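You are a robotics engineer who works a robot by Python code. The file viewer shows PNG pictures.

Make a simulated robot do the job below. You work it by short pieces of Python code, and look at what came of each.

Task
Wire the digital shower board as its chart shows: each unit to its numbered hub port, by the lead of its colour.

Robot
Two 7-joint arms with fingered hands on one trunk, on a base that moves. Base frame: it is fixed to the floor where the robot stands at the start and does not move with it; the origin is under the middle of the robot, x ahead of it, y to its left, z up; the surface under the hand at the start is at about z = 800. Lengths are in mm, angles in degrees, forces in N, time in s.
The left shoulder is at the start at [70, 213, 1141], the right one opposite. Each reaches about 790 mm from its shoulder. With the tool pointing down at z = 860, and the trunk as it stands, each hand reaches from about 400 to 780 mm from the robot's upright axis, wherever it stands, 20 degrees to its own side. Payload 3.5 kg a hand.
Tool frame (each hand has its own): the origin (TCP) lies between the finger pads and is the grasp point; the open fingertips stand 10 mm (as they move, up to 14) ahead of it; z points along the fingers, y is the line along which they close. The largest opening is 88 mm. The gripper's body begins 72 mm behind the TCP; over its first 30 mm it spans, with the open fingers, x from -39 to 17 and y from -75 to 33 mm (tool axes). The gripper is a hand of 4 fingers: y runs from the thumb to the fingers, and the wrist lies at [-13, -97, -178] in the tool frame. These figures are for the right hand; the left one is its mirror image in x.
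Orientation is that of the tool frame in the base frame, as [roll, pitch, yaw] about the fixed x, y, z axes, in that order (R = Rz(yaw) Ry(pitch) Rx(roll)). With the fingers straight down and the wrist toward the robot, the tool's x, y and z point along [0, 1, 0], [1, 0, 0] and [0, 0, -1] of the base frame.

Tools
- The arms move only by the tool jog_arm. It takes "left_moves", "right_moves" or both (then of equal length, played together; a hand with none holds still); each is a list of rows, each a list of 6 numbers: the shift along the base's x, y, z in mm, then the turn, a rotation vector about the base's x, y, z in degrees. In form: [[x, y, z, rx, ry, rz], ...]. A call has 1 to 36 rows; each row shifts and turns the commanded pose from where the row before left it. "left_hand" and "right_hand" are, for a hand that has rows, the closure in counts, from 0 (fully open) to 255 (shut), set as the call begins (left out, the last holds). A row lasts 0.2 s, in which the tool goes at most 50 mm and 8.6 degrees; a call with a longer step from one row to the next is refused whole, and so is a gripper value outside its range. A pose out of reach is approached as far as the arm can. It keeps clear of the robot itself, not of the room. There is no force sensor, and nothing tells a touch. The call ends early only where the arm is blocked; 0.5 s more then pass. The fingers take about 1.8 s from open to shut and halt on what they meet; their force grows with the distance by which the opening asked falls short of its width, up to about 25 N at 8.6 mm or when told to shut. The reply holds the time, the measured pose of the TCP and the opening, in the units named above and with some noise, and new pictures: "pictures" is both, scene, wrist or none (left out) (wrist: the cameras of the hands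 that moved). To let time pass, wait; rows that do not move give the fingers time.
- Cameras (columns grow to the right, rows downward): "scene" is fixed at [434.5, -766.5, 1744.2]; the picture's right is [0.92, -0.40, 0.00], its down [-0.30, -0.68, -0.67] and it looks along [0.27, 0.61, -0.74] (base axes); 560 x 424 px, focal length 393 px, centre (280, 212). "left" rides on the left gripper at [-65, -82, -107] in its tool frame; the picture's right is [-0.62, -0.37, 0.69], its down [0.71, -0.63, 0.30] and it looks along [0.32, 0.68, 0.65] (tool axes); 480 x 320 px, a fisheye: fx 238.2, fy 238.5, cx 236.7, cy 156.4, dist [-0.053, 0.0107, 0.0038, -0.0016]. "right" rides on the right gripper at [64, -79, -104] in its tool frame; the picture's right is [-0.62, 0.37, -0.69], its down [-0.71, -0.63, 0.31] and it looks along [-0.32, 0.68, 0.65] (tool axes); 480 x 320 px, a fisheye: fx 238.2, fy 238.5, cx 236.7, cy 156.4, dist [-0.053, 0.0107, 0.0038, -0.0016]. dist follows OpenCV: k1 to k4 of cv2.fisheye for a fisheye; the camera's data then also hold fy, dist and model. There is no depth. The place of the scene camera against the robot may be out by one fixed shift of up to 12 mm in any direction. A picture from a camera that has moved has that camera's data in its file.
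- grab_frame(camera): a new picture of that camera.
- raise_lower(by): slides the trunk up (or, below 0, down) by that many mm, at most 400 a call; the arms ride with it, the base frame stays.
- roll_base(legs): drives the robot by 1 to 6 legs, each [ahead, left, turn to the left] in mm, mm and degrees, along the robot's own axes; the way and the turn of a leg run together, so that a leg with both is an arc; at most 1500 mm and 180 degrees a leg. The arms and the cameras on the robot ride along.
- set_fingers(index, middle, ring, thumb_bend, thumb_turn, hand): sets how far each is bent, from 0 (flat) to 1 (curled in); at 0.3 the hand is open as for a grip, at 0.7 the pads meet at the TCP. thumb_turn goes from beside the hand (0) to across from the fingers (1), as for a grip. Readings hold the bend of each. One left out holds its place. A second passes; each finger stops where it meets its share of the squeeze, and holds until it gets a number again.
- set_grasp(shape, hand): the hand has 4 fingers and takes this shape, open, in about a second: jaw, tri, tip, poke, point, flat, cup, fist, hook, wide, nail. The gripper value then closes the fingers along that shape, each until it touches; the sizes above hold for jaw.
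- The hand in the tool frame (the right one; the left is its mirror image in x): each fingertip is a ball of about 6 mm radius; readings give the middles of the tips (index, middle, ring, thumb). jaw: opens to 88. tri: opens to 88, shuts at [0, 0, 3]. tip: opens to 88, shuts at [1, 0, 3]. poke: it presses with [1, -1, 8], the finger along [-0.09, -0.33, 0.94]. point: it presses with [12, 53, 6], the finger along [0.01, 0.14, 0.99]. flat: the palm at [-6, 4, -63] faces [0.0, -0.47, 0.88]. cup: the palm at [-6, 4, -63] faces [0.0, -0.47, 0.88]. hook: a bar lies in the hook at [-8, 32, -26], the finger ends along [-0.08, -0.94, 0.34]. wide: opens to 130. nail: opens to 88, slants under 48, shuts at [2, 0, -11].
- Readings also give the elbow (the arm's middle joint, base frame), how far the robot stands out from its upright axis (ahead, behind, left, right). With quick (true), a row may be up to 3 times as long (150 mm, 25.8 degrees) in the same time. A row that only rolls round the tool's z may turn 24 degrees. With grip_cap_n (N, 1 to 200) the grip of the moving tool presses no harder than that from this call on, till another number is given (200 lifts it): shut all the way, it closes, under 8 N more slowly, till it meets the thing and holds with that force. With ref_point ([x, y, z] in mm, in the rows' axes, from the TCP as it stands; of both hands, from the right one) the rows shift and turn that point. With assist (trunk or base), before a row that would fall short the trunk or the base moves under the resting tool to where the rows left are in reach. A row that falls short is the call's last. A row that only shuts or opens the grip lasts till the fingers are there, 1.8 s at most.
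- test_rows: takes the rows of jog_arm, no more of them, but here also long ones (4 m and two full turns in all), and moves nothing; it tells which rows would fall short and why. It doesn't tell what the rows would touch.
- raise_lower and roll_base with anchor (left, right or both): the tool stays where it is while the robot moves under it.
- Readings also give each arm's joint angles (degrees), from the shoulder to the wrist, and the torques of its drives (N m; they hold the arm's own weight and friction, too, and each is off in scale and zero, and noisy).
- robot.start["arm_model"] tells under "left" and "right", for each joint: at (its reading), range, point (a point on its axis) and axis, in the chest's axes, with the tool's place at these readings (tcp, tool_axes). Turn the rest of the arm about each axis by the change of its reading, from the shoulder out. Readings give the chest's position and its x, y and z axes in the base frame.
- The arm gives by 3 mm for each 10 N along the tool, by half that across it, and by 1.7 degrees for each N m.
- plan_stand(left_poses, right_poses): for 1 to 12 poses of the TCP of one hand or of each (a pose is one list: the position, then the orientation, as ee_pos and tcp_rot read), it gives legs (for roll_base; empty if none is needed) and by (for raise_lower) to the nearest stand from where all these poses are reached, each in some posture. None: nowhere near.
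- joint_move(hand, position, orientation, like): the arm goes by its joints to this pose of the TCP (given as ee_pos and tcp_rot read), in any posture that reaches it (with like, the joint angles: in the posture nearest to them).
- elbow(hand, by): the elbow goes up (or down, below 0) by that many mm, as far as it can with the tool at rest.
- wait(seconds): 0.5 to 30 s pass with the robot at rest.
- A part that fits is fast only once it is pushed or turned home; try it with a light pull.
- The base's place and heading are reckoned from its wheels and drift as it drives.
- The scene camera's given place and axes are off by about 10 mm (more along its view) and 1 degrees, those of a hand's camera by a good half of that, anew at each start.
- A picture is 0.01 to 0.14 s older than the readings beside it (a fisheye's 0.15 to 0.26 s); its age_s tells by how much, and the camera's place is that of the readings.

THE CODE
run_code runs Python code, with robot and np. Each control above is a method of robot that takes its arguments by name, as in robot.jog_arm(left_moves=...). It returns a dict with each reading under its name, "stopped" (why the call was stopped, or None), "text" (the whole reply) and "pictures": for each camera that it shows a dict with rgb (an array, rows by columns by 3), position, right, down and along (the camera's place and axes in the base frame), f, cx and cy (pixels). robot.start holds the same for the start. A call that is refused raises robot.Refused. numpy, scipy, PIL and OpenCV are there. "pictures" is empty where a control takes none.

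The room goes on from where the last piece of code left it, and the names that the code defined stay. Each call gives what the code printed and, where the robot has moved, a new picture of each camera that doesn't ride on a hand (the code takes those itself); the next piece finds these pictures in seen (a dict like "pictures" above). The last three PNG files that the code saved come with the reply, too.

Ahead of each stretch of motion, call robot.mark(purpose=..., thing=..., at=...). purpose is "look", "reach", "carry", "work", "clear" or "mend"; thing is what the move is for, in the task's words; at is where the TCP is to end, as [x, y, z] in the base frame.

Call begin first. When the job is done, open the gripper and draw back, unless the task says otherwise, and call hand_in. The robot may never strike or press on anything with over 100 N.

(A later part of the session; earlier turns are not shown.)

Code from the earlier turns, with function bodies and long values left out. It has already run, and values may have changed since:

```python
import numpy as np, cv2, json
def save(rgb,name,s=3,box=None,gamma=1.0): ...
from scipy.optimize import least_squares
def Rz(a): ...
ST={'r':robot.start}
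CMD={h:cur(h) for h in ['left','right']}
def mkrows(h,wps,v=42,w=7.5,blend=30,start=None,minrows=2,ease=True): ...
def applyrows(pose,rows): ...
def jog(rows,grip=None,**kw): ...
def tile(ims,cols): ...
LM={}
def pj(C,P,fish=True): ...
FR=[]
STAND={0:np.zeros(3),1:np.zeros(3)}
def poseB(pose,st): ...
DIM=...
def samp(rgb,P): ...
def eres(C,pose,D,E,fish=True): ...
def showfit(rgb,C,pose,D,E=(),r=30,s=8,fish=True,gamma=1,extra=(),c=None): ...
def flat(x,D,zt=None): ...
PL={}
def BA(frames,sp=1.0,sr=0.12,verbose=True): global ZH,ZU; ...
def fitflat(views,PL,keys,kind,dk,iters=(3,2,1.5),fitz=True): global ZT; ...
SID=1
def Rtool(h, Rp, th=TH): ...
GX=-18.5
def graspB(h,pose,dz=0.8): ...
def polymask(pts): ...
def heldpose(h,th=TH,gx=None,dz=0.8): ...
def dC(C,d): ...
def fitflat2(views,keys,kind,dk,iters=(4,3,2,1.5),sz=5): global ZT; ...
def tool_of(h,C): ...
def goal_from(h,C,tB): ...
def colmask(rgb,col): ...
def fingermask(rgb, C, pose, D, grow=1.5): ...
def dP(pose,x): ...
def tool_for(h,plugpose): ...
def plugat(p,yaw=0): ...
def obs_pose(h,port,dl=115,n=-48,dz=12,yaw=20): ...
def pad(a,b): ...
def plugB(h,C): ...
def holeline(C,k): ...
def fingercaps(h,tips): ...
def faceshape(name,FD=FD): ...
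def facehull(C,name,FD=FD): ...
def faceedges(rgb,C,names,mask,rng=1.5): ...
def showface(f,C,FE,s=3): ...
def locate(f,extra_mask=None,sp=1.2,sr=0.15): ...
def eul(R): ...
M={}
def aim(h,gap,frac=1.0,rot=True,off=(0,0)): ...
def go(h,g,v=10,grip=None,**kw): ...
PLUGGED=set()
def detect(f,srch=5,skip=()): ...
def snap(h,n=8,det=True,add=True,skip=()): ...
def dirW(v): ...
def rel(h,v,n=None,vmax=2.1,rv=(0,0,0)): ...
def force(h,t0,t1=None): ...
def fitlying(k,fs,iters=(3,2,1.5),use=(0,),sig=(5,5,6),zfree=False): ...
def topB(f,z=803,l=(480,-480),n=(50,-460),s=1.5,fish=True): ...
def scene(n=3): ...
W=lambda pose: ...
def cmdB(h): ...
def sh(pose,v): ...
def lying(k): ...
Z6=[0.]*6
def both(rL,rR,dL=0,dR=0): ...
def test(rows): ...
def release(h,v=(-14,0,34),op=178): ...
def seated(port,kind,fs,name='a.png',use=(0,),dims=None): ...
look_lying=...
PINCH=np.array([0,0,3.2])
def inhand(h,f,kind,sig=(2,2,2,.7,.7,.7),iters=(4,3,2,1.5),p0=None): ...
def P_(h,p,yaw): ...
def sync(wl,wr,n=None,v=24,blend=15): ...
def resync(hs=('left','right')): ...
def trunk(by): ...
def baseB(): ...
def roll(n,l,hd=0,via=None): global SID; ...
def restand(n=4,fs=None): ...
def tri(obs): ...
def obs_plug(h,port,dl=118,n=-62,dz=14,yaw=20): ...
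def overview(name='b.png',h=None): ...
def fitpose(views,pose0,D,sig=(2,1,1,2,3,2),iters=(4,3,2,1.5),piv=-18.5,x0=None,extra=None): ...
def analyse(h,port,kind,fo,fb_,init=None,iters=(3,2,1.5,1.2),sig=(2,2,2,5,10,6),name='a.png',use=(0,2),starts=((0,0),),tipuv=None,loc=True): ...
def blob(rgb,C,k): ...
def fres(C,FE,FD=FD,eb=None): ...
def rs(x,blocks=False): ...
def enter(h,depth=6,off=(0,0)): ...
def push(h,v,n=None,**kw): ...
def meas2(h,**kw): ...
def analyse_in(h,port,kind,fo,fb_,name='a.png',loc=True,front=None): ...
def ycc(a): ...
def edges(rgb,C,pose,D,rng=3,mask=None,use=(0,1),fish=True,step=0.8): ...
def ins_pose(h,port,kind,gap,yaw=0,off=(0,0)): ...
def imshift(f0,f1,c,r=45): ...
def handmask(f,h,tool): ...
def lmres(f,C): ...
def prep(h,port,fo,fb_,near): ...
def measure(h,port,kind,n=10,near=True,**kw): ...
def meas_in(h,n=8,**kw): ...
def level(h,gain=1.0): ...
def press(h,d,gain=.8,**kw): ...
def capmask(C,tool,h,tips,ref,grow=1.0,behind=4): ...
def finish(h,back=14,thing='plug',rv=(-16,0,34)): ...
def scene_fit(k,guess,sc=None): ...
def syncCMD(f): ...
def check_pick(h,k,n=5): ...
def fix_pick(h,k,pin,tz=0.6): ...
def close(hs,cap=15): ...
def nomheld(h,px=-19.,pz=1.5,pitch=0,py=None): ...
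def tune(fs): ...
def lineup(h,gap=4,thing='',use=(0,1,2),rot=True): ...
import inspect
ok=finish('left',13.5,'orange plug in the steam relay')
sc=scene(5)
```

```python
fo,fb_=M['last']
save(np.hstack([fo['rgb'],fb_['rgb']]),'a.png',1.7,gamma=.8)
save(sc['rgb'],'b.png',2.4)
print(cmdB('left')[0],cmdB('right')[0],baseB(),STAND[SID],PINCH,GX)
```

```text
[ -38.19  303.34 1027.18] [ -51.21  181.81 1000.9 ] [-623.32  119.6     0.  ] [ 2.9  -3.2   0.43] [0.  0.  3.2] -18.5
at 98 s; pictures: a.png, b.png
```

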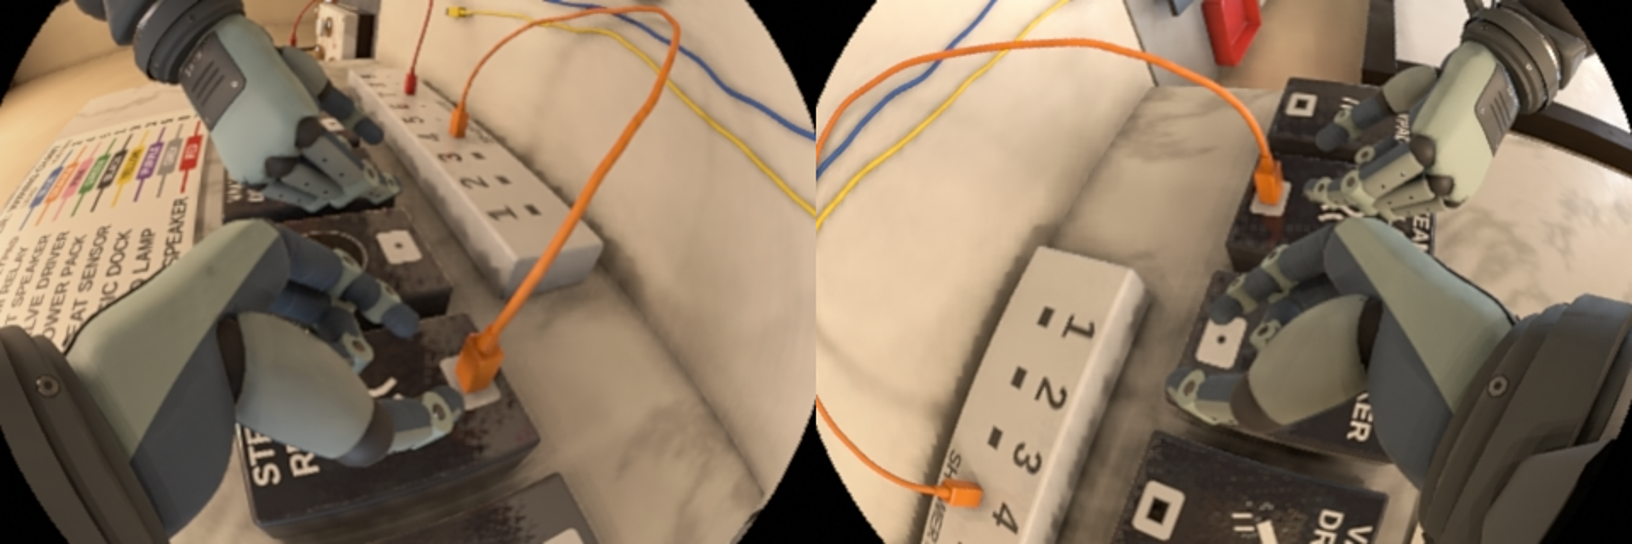

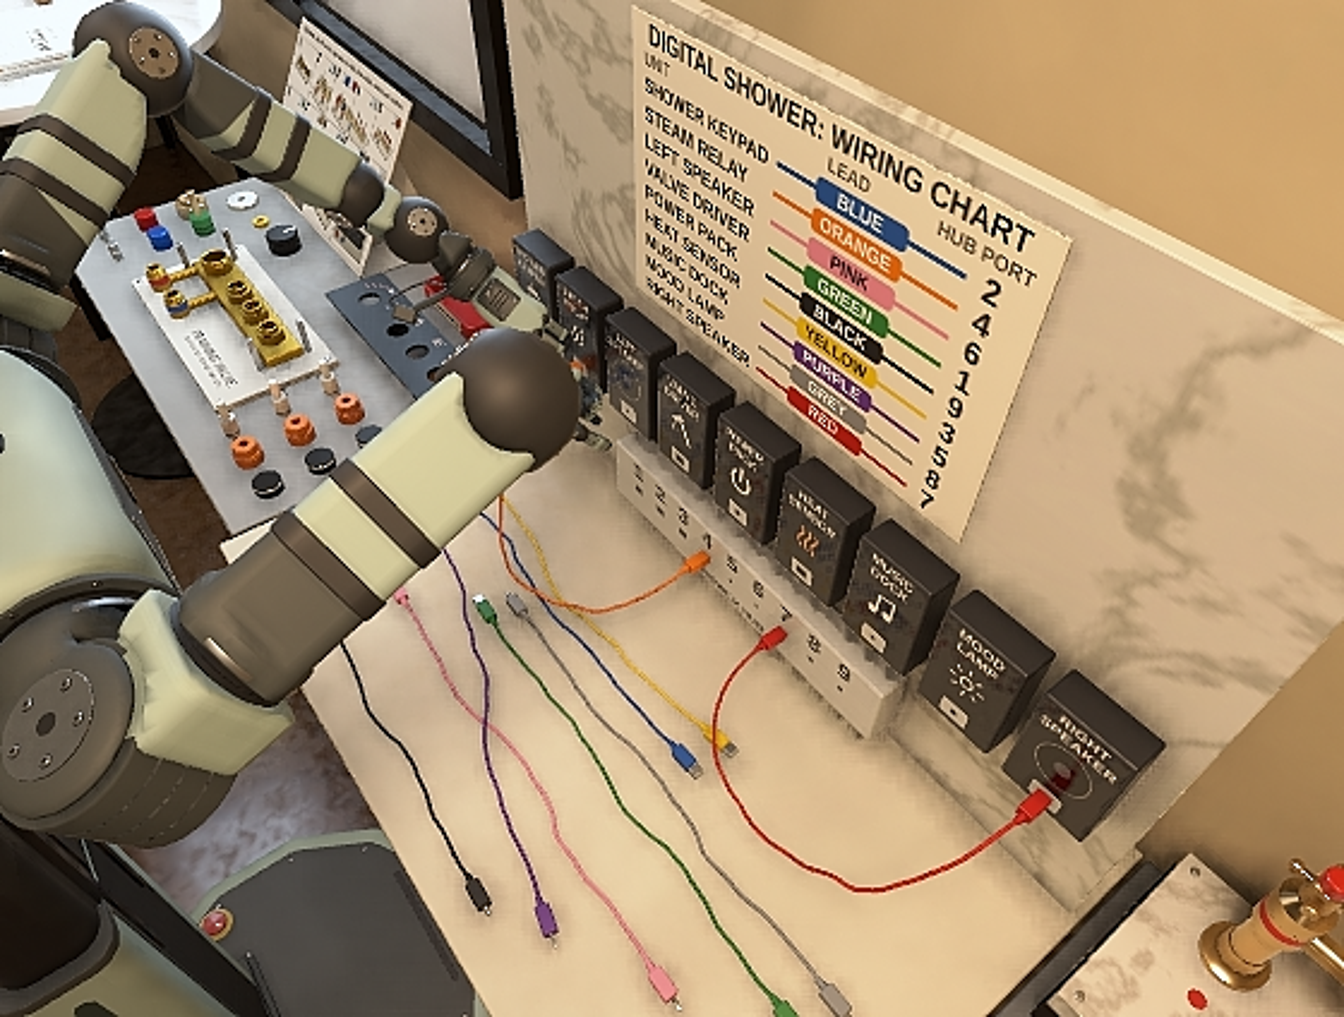

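```python
from scipy.interpolate import CubicSpline
from scipy.ndimage import map_coordinates
def colmask(rgb,col):
    hsv=cv2.cvtColor(np.clip(rgb,0,255).astype(np.uint8),cv2.COLOR_RGB2HSV).astype(float);H,S,V=hsv[...,0]*2,hsv[...,1]/255,hsv[...,2]/255
    return {'orange':(H>12)&(H<32)&(S>.66)&(V>.5),'red':((H<12)|(H>350))&(S>.6)&(V>.35),'yellow':(H>37)&(H<56)&(S>.6)&(V>.5),'blue':(H>195)&(H<250)&(S>.3),'green':(H>70)&(H<170)&(S>.3)&(V<.6),'purple':(H>260)&(H<335)&(S>.3)&(V<.6),'pink':((H>335)|(H<12))&(S>.33)&(S<.6)&(V>.6)}[col]
def cable3d(col,a,b,init,fs,Ln=515):
    K=len(init);t=np.linspace(0,1,K+2);tt=np.linspace(0,1,60)
    DT=[cv2.distanceTransform((~colmask(f['rgb'],col)).astype(np.uint8),cv2.DIST_L2,3) for f in fs]
    def cv(x): return CubicSpline(t,np.vstack([a,x.reshape(-1,3),b]),bc_type=((1,[-Ln,0,0]),(1,[Ln,0,0])))(tt)
    def res(x):
        P=cv(x);o=[]
        for f,D in zip(fs,DT):
            uv=pj(f['C'],P,'h' in f);ok=(uv[:,0]>2)&(uv[:,0]<D.shape[1]-3)&(uv[:,1]>2)&(uv[:,1]<D.shape[0]-3)
            o.append(np.where(ok,map_coordinates(D,uv.T[::-1],order=1,mode='nearest'),2.0))
        s=np.linalg.norm(np.diff(P,axis=0),axis=1)
        return np.concatenate(o+[(s-s.mean())*1.,np.diff(P,2,axis=0).ravel()*.5])
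    x=np.array(init,float).ravel()
    for fsx in (20,5,2): x=least_squares(res,x,loss='cauchy',f_scale=fsx,max_nfev=60,diff_step=1e-3).x
    P=cv(x);print(col,'len',np.linalg.norm(np.diff(P,axis=0),axis=1).sum().round());print(P[::5].round());return P
CAB={}
CAB['orange']=cable3d('orange',LM['U2']+[-38,0,0],LM['H4']+[-38,0,0],[(-110,290,960),(-150,260,890),(-190,190,830),(-180,100,820),(-120,50,850)],[fo,fb_,sc],450)
ims=[]
for f in (fo,fb_,sc):
    im=np.ascontiguousarray(np.clip(f['rgb'],0,255).astype(np.uint8))
    for u in pj(f['C'],CAB['orange'],'h' in f): cv2.circle(im,(int(u[0]),int(u[1])),1,(0,255,255),-1)
    ims.append(im)
save(tile(ims,3),'a.png',1)
```

```text
orange len 514.0
[[ -38.  300.  989.]
 [ -88.  294.  963.]
 [-140.  273.  907.]
 [-168.  238.  850.]
 [-178.  206.  814.]
 [-180.  187.  810.]
 [-174.  167.  820.]
 [-162.  134.  822.]
 [-145.   99.  825.]
 [-126.   72.  838.]
 [-100.   55.  854.]
 [ -68.   47.  867.]]
at 98 s; pictures: a.png
```

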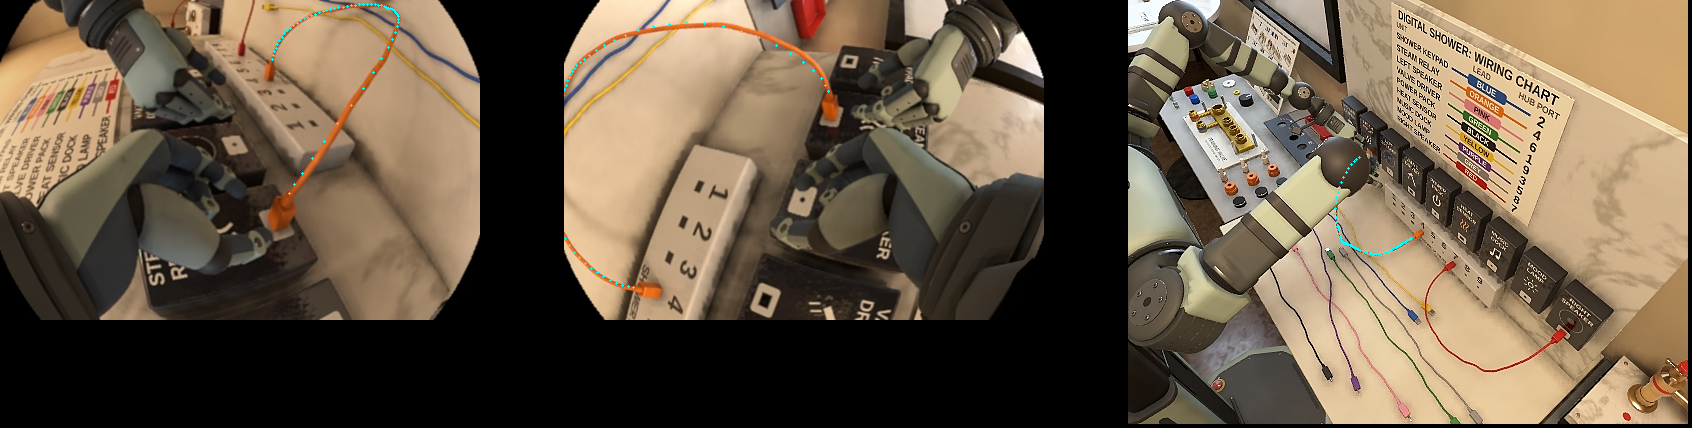

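```python
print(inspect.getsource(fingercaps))
print([(i,f['h'],f['t'],f['st']) for i,f in enumerate(FR)][-22:])
fsr=[f for f in FR if f['t']>60 and colmask(f['rgb'],'red').sum()>150]
print(len(fsr))
save(tile([f['rgb'] for f in FR[-12:]],4),'a.png',.85)
```

```text
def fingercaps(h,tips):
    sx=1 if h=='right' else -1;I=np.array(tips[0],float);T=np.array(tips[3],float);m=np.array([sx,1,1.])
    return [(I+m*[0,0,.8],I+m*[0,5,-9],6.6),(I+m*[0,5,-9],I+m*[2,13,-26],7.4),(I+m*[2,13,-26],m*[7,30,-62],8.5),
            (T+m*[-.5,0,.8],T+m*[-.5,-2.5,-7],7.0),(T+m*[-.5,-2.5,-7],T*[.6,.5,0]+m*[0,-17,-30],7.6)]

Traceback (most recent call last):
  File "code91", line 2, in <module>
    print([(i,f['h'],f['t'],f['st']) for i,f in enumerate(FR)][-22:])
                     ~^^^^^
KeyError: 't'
at 98 s; pictures: none, as the robot has not moved
```

```python
print([(i,f['h'],f.get('t'),f['st']) for i,f in enumerate(FR)][-16:])
save(tile([f['rgb'] for f in FR[-16:]],4),'a.png',.85)
```

```text
[(40, 'right', 55.2, 2), (41, 'left', 55.2, 2), (42, 'right', 60.4, 2), (43, 'left', 60.4, 2), (44, 'left', 64.1, 2), (45, 'right', 64.1, 2), (46, 'left', 65.3, 2), (47, 'right', 65.3, 2), (48, 'left', 74.1, 2), (49, 'right', 74.1, 2), (50, 'left', 79.0, 3), (51, 'right', 79.0, 3), (52, 'left', 86.7, 3), (53, 'right', 86.7, 3), (54, 'left', 98.1, 3), (55, 'right', 98.1, 3)]
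at 98 s; pictures: a.png
```

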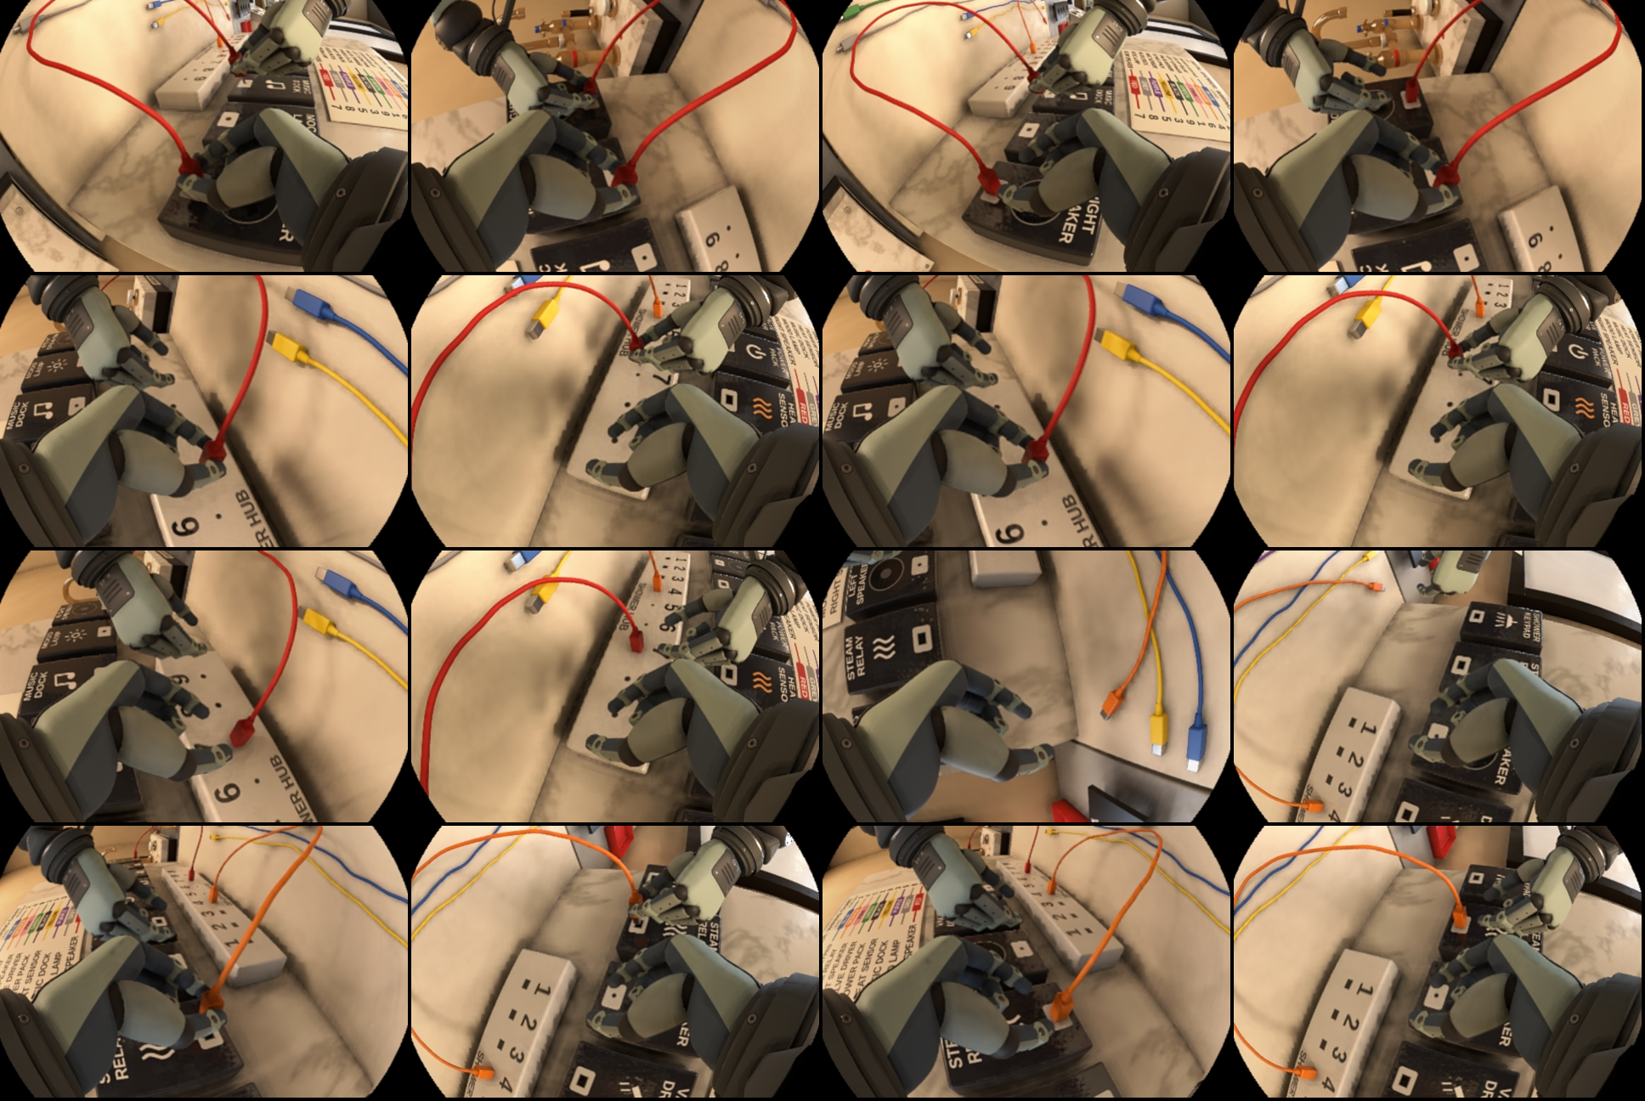

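```python
CAB['red']=cable3d('red',LM['H7']+[-38,0,0],LM['U9']+[-38,0,0],[(-110,-105,850),(-160,-170,825),(-165,-280,825),(-140,-360,880),(-90,-395,960)],[FR[48],FR[49],sc],450)
def handcaps(h,op=29):
    m=np.array([1 if h=='right' else -1,1,1.]);o=op/2+6
    tips=[m*[1,o,3],0,0,m*[0,-o,2]]
    c=fingercaps(h,tips)
    c+=[(m*[-8,32,-62],m*[-10,26,-22],9),(m*[-22,32,-62],m*[-24,26,-22],9),(m*[-10,26,-22],m*[-9,o+4,-5],7),(m*[-24,26,-22],m*[-23,o+6,-8],7),
        (m*[0,-24,-30],m*[-2,-38,-72],13),(m*[-10,14,-72],m*[-11,-50,-112],25),(m*[-11,-50,-112],m*[-13,-97,-178],33),(m*[64,-79,-104],m*[68,-90,-116],22)]
    return c
def segd(P,a,b):
    t=np.clip((P-a)@(b-a)/((b-a)@(b-a)),0,1);return np.linalg.norm(P-a-t[:,None]*(b-a),axis=1)
def clear(h,pose,op=29,pr=True,cabs=None):
    out={}
    for k,P in (cabs or CAB).items():
        d=[(segd(P,pose[0]+pose[1]@a,pose[0]+pose[1]@b)-r-2.5) for a,b,r in handcaps(h,op)]
        d=np.array(d);i,j=np.unravel_index(d.argmin(),d.shape)
        if d.min()<30: out[k]=(round(float(d.min())),int(i),P[j].round().tolist())
    if pr: print(h,pose[0].round(),out)
    return out
for k,h in (('blueR','right'),('yellowR','right'),('yellowL','left'),('blueL','left')):
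    g=graspB(h,lying(k),.2);print(k)
    for dz in (0,22,50,80): clear(h,sh(g,[0,0,dz]))
```

```text
red len 527.0
[[ -38.  -90.  871.]
 [ -76.  -94.  864.]
 [-110. -109.  850.]
 [-137. -141.  839.]
 [-151. -182.  828.]
 [-152. -225.  816.]
 [-146. -267.  816.]
 [-139. -305.  836.]
 [-135. -336.  869.]
 [-131. -360.  905.]
 [-113. -380.  943.]
 [ -73. -395.  977.]]
blueR
right [-158. -111.  808.] {'red': (0, 6, [-122.0, -120.0, 846.0])}
right [-158. -111.  830.] {'red': (-1, 8, [-128.0, -126.0, 843.0])}
right [-158. -111.  858.] {'red': (10, 0, [-122.0, -120.0, 846.0])}
right [-158. -111.  888.] {}
yellowR
right [-115. -116.  808.] {'red': (-6, 6, [-83.0, -96.0, 861.0])}
right [-115. -116.  830.] {'red': (-5, 5, [-90.0, -98.0, 859.0])}
right [-115. -116.  858.] {'red': (2, 1, [-83.0, -96.0, 861.0])}
right [-115. -116.  888.] {'red': (23, 0, [-90.0, -98.0, 859.0])}
yellowL
left [-118.  421.  808.] {}
left [-118.  421.  830.] {}
left [-118.  421.  858.] {}
left [-118.  421.  888.] {}
blueL
left [-160.  428.  808.] {}
left [-160.  428.  830.] {}
left [-160.  428.  858.] {}
left [-160.  428.  888.] {}
at 98 s; pictures: none, as the robot has not moved
```

```python
def pathclear(rows,op=29,start=None,skip=()):
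    for h,v in rows.items():
        p=(start or CMD)[h];best={};nm=-1e9;zm=1e9
        for i,rw in enumerate(v):
            p=applyrows(p,[rw]);pb=poseB(p,SID)
            for k,o in clear(h,pb,op,pr=False).items():
                if k not in skip and (k not in best or o[0]<best[k][1][0]): best[k]=(i,o)
            for a,b,r in handcaps(h,op):
                for e in (a,b):
                    q=pb[0]+pb[1]@e;nm=max(nm,q[0]+r);zm=min(zm,q[2]-r)
        print(' ',h,'cables',best,'max n',round(nm),'min z',round(zm))
def Ry_(h,yaw): return Rtool(h,Rz(yaw))
def wp(h,p,yaw): return W((np.array(p,float),Ry_(h,yaw)))
print(ST['r']['left_joint angles'],ST['r']['right_joint angles'])
gL=graspB('left',lying('yellowL'),.2);gR=graspB('right',lying('blueR'),.2)
rL=mkrows('left',[wp('left',(-75,350,1035),20),wp('left',(-115,425,960),75),W(sh(gL,[0,0,55])),W(sh(gL,[0,0,22]))],v=36)
rR=mkrows('right',[wp('right',(-110,110,1000),-35),wp('right',(-165,-30,910),-85),W(sh(gR,[0,22,24]))],v=40)
rows=both(rL,rR);test(rows);pathclear(rows)
```

```text
[128.8, 26.7, 7.6, 97.1, -25.2, -10.4, -111.9] [114.3, 0.6, 47.7, 94.0, 22.5, 24.0, -81.3]
15 rows: ['every row is in reach']
  left cables {'orange': (0, (28, 0, [-38.0, 300.0, 989.0]))} max n -22 min z 820
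  right cables {'red': (12, (10, 8, [-117.0, -114.0, 848.0]))} max n -33 min z 822
at 98 s; pictures: scene
```

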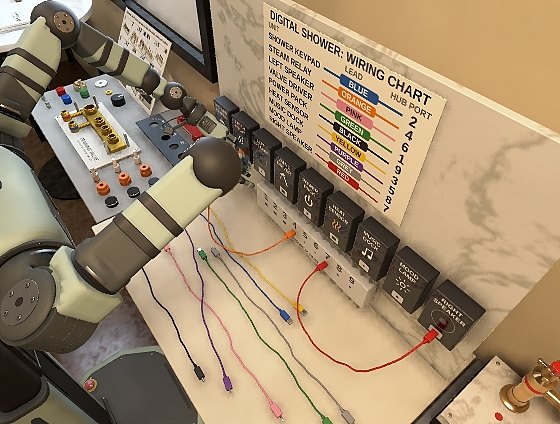

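```python
robot.mark(purpose='reach',thing='yellow lead (left plug) and blue lead (right plug)',at=[float(v) for v in W(gR)[0]])
r=jog(rows)
fL=look_lying('left','yellowL');fR=look_lying('right','blueR')
save(tile([fL['im'],fR['im']],2),'a.png',1)
save(np.hstack([fL['rgb'],fR['rgb']]),'b.png',1.6,gamma=.8)
```

```text
t 102.2 left err [ 1.68  1.7   2.33  0.1   0.5  -0.  ] open 29.4 q [96.9, 6.3, 20.1, 94.0, 54.4, 37.2, -7.5] chest z 1238.4
t 102.2 right err [-0.39 -0.37  1.13  0.1   0.02  0.31] open 28.8 q [94.7, -9.0, 24.9, 98.0, 69.3, 31.0, 13.3] chest z 1238.4
yellowL [-114.68  444.35   90.06] moved [3.01 2.39 0.08] z 805.15 cam d [-0.8  -2.08  0.35  0.03 -0.06 -0.03] ['U1'] [('U1', 34), ('U1p', 84)]
blueR [-158.09 -130.85  -88.36] moved [-0.    0.67  1.85] z 805.15 cam d [-1.01 -0.96 -1.5  -0.11  0.04 -0.13] ['H5', 'D5', 'U5', 'H6', 'D6', 'U6'] [('U6', 26), ('U5p', 81), ('U6p', 68)]
at 102 s; pictures: scene, a.png, b.png
```

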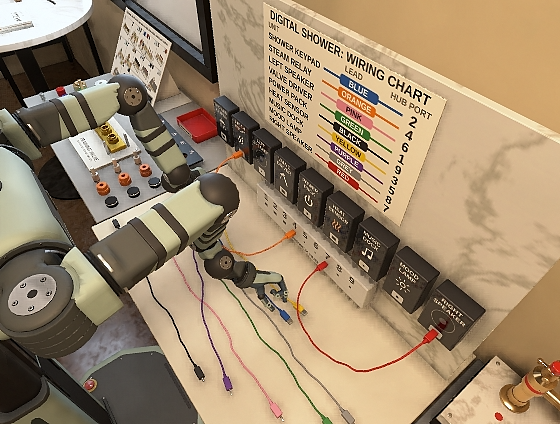

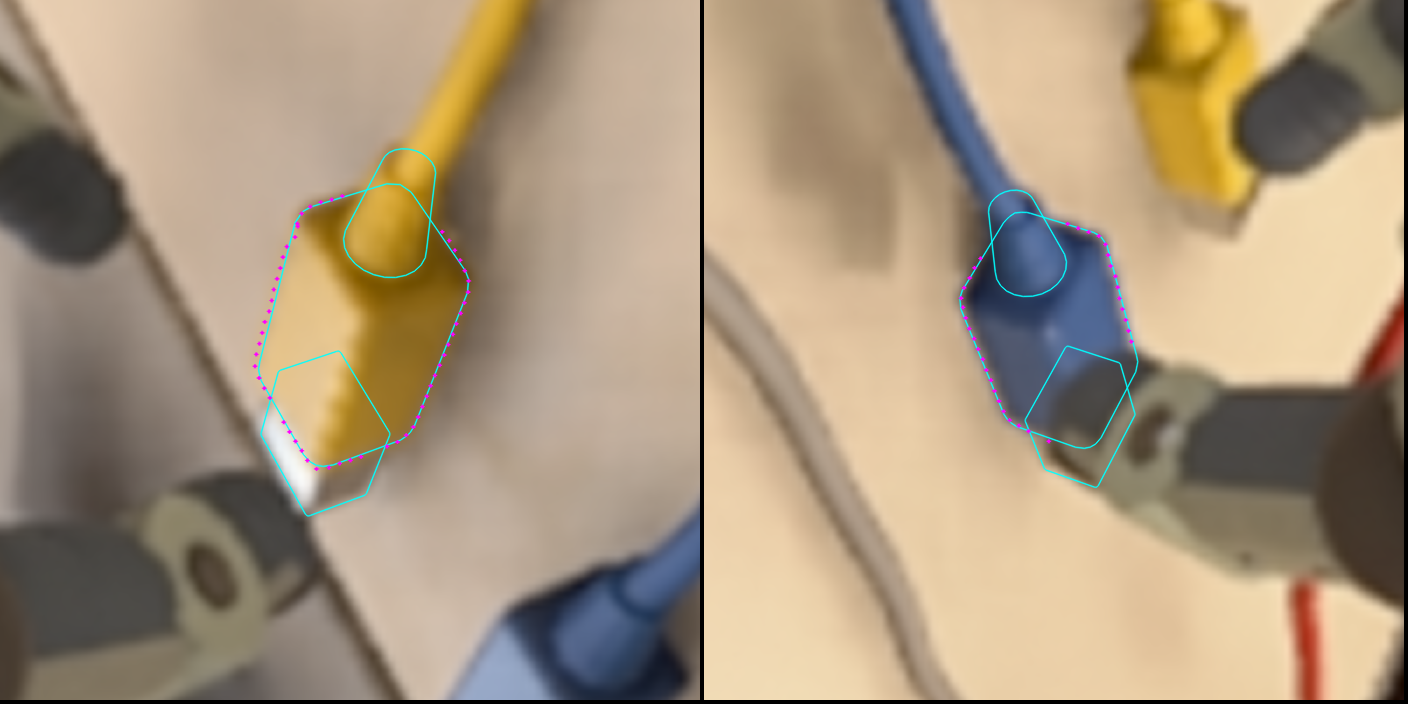

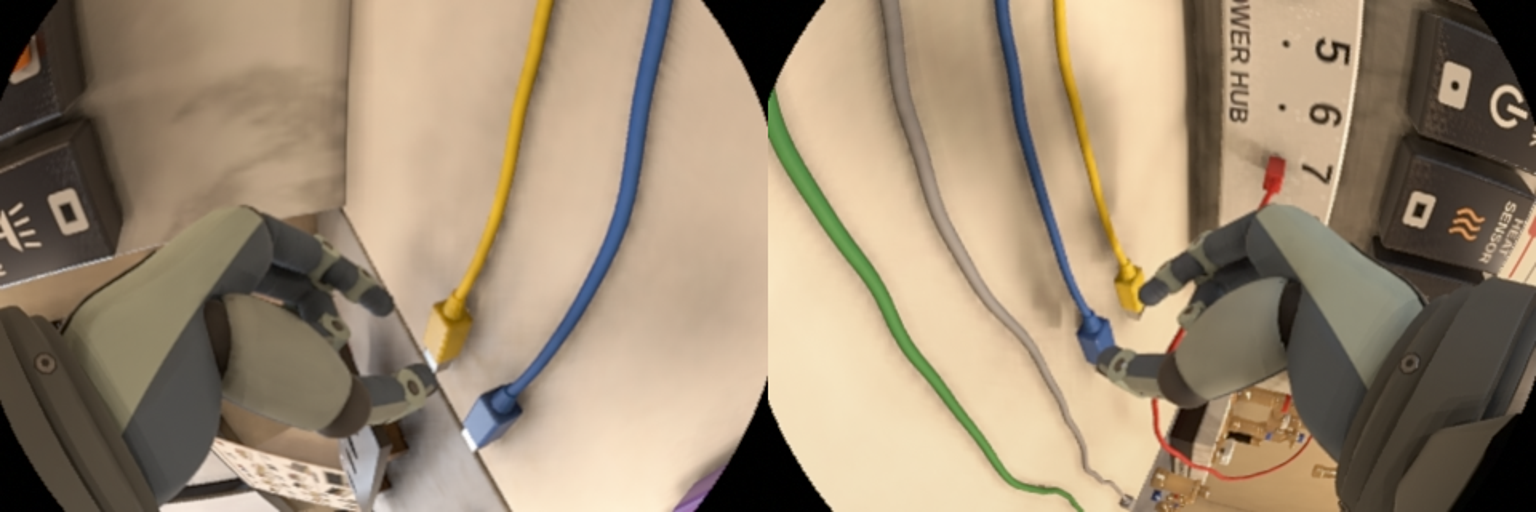

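```python
for k in ('yellowL','blueL'):
    o=PL[k].copy()
    ps,Es=fitlying(k,[fL],iters=(5,3,2,1.5),zfree=True);print(k,o,PL[k],ps[0][2]); PL[k]=o
print(tool_of('left',fL['C'])[0],poseB(fL['pose'],SID)[0],cmdB('left')[0])
print(tool_of('right',fR['C'])[0],poseB(fR['pose'],SID)[0],cmdB('right')[0])
o=PL['blueR'].copy();ps,Es=fitlying('blueR',[fR],iters=(3,2,1.5),zfree=True);print(PL['blueR'],ps[0][2]);PL['blueR']=o
o=PL['yellowR'].copy();ps,Es=fitlying('yellowR',[fR],iters=(4,3,2,1.5),zfree=True);print(o,PL['yellowR'],ps[0][2]);PL['yellowR']=o
rr=robot.grab_frame(camera='left');print(rr.keys())
```

```text
yellowL [-114.68  444.35   90.06] [-115.91  441.67   88.91] 806.6396004028651
blueL [-160.18  448.08   90.32] [-158.23  447.74   89.73] 806.5862962829981
[-116.5   420.71  832.55] [-115.7  422.8  832.2] [-117.7   421.48  829.87]
[-159.48  -90.29  831.5 ] [-158.47  -89.33  833.  ] [-158.01  -89.05  831.87]
[-157.32 -132.31  -88.85] 804.3427489276241
[-114.96 -136.69  -89.82] [-112.75 -135.63  -81.99] 804.5647685894526
dict_keys(['stopped', 'text', 'taken', 'pictures'])
at 102 s; pictures: none, as the robot has not moved
```

```python
def pickgoal(h,k,f,dz=.3,wz=.7,iters=(3,2,1.5)):
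    o=PL[k].copy();p0,_=fitlying(k,[f],iters=iters);p1,_=fitlying(k,[f],iters=iters,zfree=True)
    p=p0[0]*(1-wz)+p1[0]*wz;print(k,'at',p,'yaw',eul(p1[1])[2].round(1))
    return goal_from(h,f['C'],graspB(h,(p,p1[1]),dz))
g=pickgoal('right','blueR',fR)
rows={'right':mkrows('right',[(g[0]+dirW([0,5,9]),g[1]),g],v=12,w=4,blend=5)}
test(rows);pathclear(rows)
robot.mark(purpose='reach',thing='blue lead, right plug',at=[float(v) for v in g[0]])
r=jog(rows)
f,pin=check_pick('right','blueR');save(f['im'],'a.png',1)
```

```text
blueR at [-157.55 -131.87  804.58] yaw -88.9
5 rows: ['every row is in reach']
  right cables {'red': (3, (-1, 6, [-122.0, -120.0, 846.0]))} max n -115 min z 798
t 103.5 right err [-0.94  0.05  2.63  0.41 -0.02  0.06] open 28.8 q [91.4, -7.1, 21.2, 96.0, 65.2, 35.1, 11.3] chest z 1238.5
right blueR pinch in plug frame [-21.47  -1.44   3.  ] plug moved [ 0.14 -0.65 -0.38] -0.9 tips [ -0.1  19.4   2.7   0.2 -19.9   1.2]
at 103 s; pictures: scene, a.png
```

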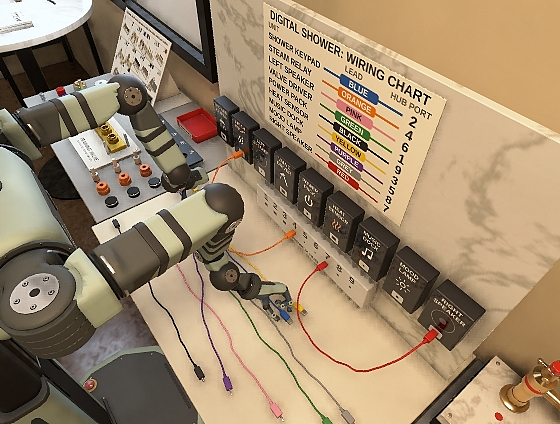

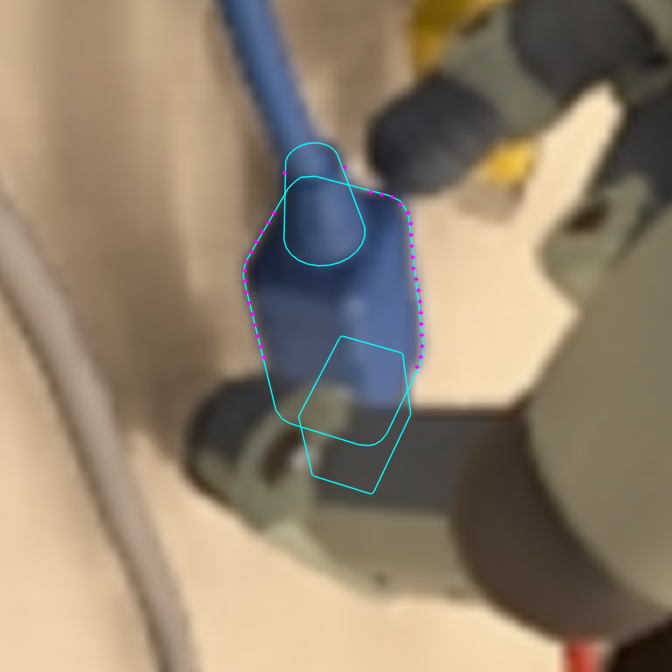

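```python
close(['right'],13)
c0=cmdB('right');pl0=lying('blueR')
tgt=flat([-275,-95,-103],DIM['usb']);A=tgt[1]@pl0[1].T
gP=(tgt[0]+A@(c0[0]-pl0[0])+[0,0,0.3],A@c0[1])
rows={'right':mkrows('right',[W(sh(c0,[-6,8,22])),W(sh(gP,[12,0,26])),W(gP)],v=30,blend=14)}
test(rows);pathclear(rows,op=9)
robot.mark(purpose='carry',thing='blue lead, right plug: out from under where the yellow lead will hang',at=[float(v) for v in W(gP)[0]])
r=jog(rows)
f=snap('right',4,add=False);save(f['rgb'],'a.png',2,gamma=.8);print(f['tips'][::3])
```

```text
t 104.2 right err [-1.14 -0.15  2.53  0.41 -0.02  0.16] open 18.6 q [91.5, -7.1, 21.2, 96.0, 65.1, 35.0, 11.2] chest z 1238.4
[[[-0.5, 14.5, 3.1], [-1.1, -15.4, 2.3]]]
7 rows: ['every row is in reach']
  right cables {'red': (0, (4, 6, [-122.0, -120.0, 846.0]))} max n -119 min z 798
t 106.1 right err [-0.11  0.4   0.73 -0.11 -0.43  0.37] open 9.6 q [86.2, -21.6, 24.2, 104.7, 80.9, 18.4, 45.2] chest z 1239.6
[[ -0.6  12.    4.4]
 [ -0.2 -10.9   1.8]]
at 106 s; pictures: scene, a.png
```

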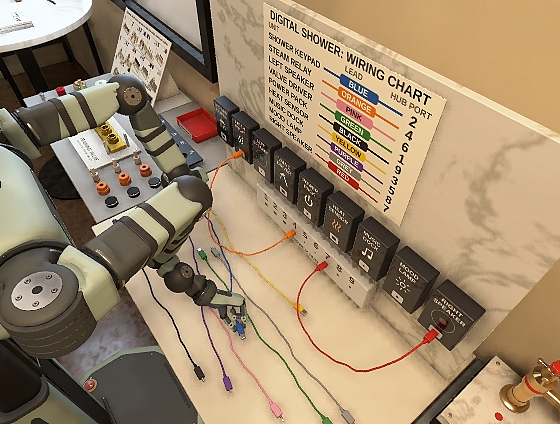

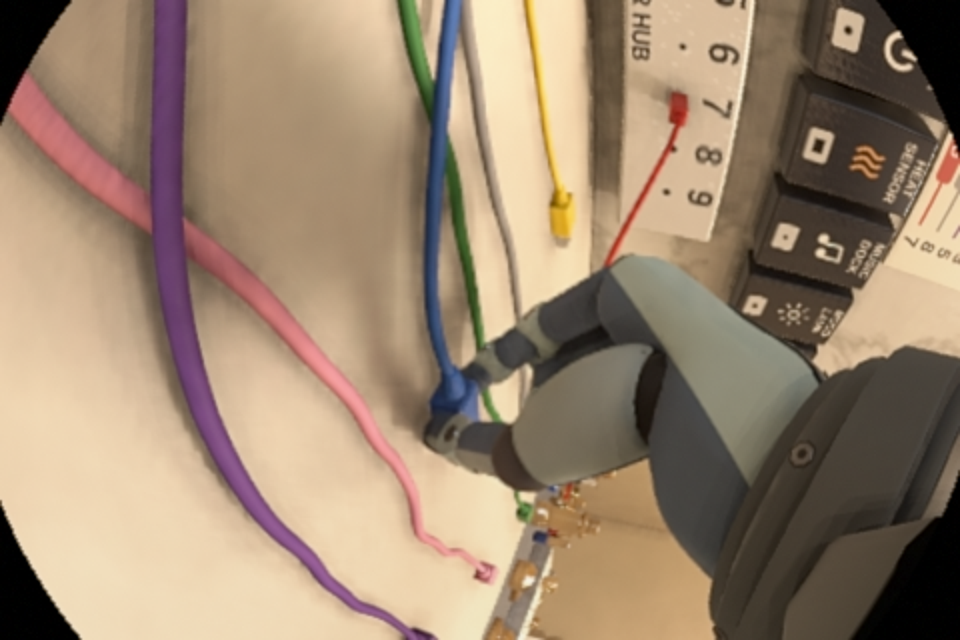

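```python
PL['blueR']=np.array([-275.,-95,-103])
gR=graspB('right',lying('yellowR'),.2);c0=cmdB('right')
rows={'right':[Z6,Z6]+mkrows('right',[W(sh(c0,[2,6,30])),W(sh(gR,[-40,50,36])),W(sh(gR,[0,32,20]))],v=36,blend=16)}
test(rows);pathclear(rows)
robot.mark(purpose='reach',thing='yellow lead, right plug',at=[float(v) for v in W(gR)[0]])
r=jog(rows,{'right':178})
fR=look_lying('right','yellowR');fL=look_lying('left','yellowL')
save(tile([fL['im'],fR['im']],2),'a.png',1)
save(np.hstack([fL['rgb'],fR['rgb']]),'b.png',1.6,gamma=.8)
sc=scene(4);save(topB(sc,fish=False),'c.png',1)
```

```text
9 rows: ['every row is in reach']
  right cables {'red': (8, (-3, 6, [-83.0, -96.0, 861.0]))} max n -73 min z 798
t 109.2 right err [-0.98  2.02  0.93  0.33 -0.09  0.44] open 25.2 q [94.8, -10.5, 21.9, 88.2, 61.6, 26.4, 4.1] chest z 1236.7
yellowR [-114.2  -134.39  -83.44] moved [0.76 2.3  6.38] z 805.15 cam d [-2.57 -0.14 -0.6  -0.23  0.03 -0.22] ['H5', 'D5', 'U5', 'H6', 'D6', 'U6'] [('U6', 27), ('U5p', 91), ('U6p', 72)]
yellowL [-114.88  444.24   90.1 ] moved [-0.2  -0.11  0.05] z 805.15 cam d [-0.68 -0.91  0.36  0.01 -0.05 -0.02] ['U1'] [('U1', 34), ('U1p', 85)]
at 109 s; pictures: scene, a.png, b.png, c.png
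```

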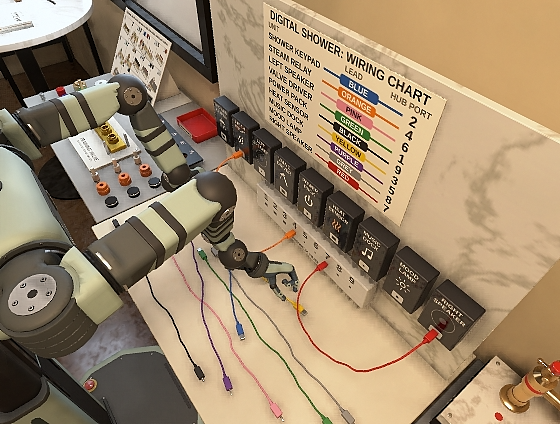

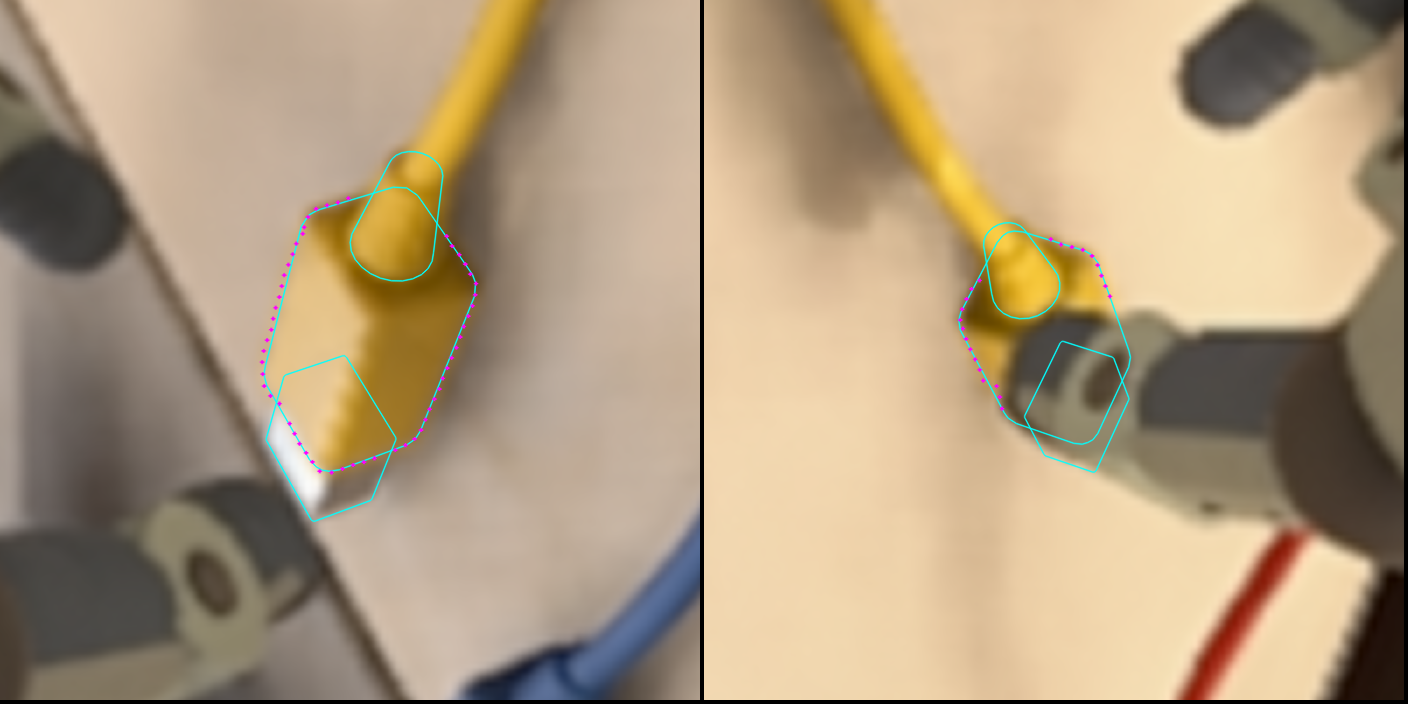

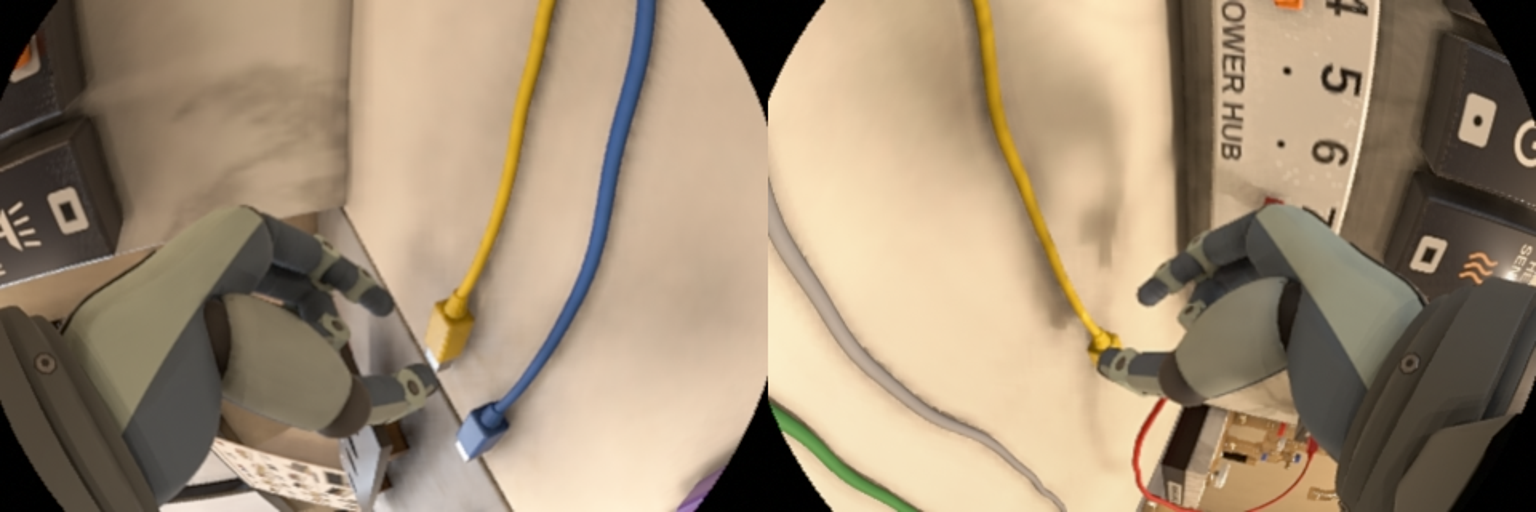

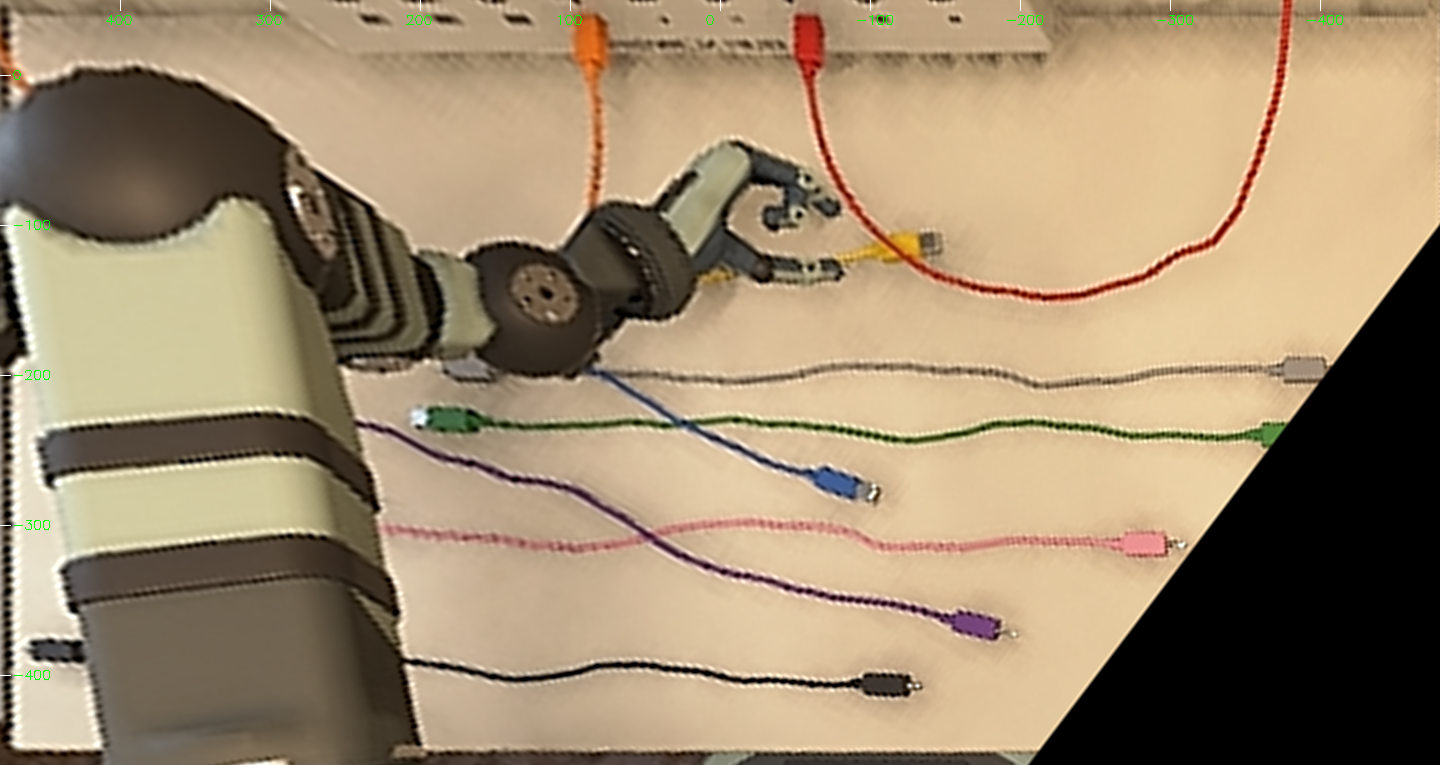

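```python
gr=pickgoal('right','yellowR',fR,wz=.5);gl=pickgoal('left','yellowL',fL,wz=.7)
rR=mkrows('right',[(gr[0]+dirW([-1,12,5]),gr[1]),gr],v=12,w=4,blend=5)
rL=mkrows('left',[gl],v=8,w=4)
rows=both(rL,rR);test(rows);pathclear(rows)
robot.mark(purpose='reach',thing='yellow lead, both plugs',at=[float(v) for v in gr[0]])
r=jog(rows)
f1,pinL=check_pick('left','yellowL');f2,pinR=check_pick('right','yellowR');save(tile([f1['im'],f2['im']],2),'a.png',1)
save(np.hstack([f1['rgb'],f2['rgb']]),'b.png',1.6,gamma=.8)
```

```text
yellowR at [-113.96 -134.84  804.91] yaw -83.9
yellowL at [-115.59  442.68  806.03] yaw 89.1
5 rows: ['every row is in reach']
  left cables {} max n -76 min z 796
  right cables {'red': (3, (-10, 6, [-83.0, -96.0, 861.0]))} max n -73 min z 797
t 110.6 left err [1.18 0.49 3.14 0.79 0.19 0.45] open 29.6 q [92.5, 5.2, 19.2, 89.8, 53.2, 38.7, -7.5] chest z 1237.9
t 110.6 right err [-1.56  1.38  1.79  0.23 -0.14  0.18] open 26.0 q [93.3, -7.0, 15.9, 90.4, 53.0, 34.3, -1.0] chest z 1237.9
left yellowL pinch in plug frame [-18.01   0.95   0.62] plug moved [ 0.38 -0.55  0.08] 1.4 tips [ -0.1  17.2   1.5   0.4 -17.6   1.8]
right yellowR pinch in plug frame [-18.04  -1.08   1.65] plug moved [ 0.63 -0.47  0.05] -0.6 tips [  0.1  18.5   3.    0.  -19.9   3.2]
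at 111 s; pictures: scene, a.png, b.png
```

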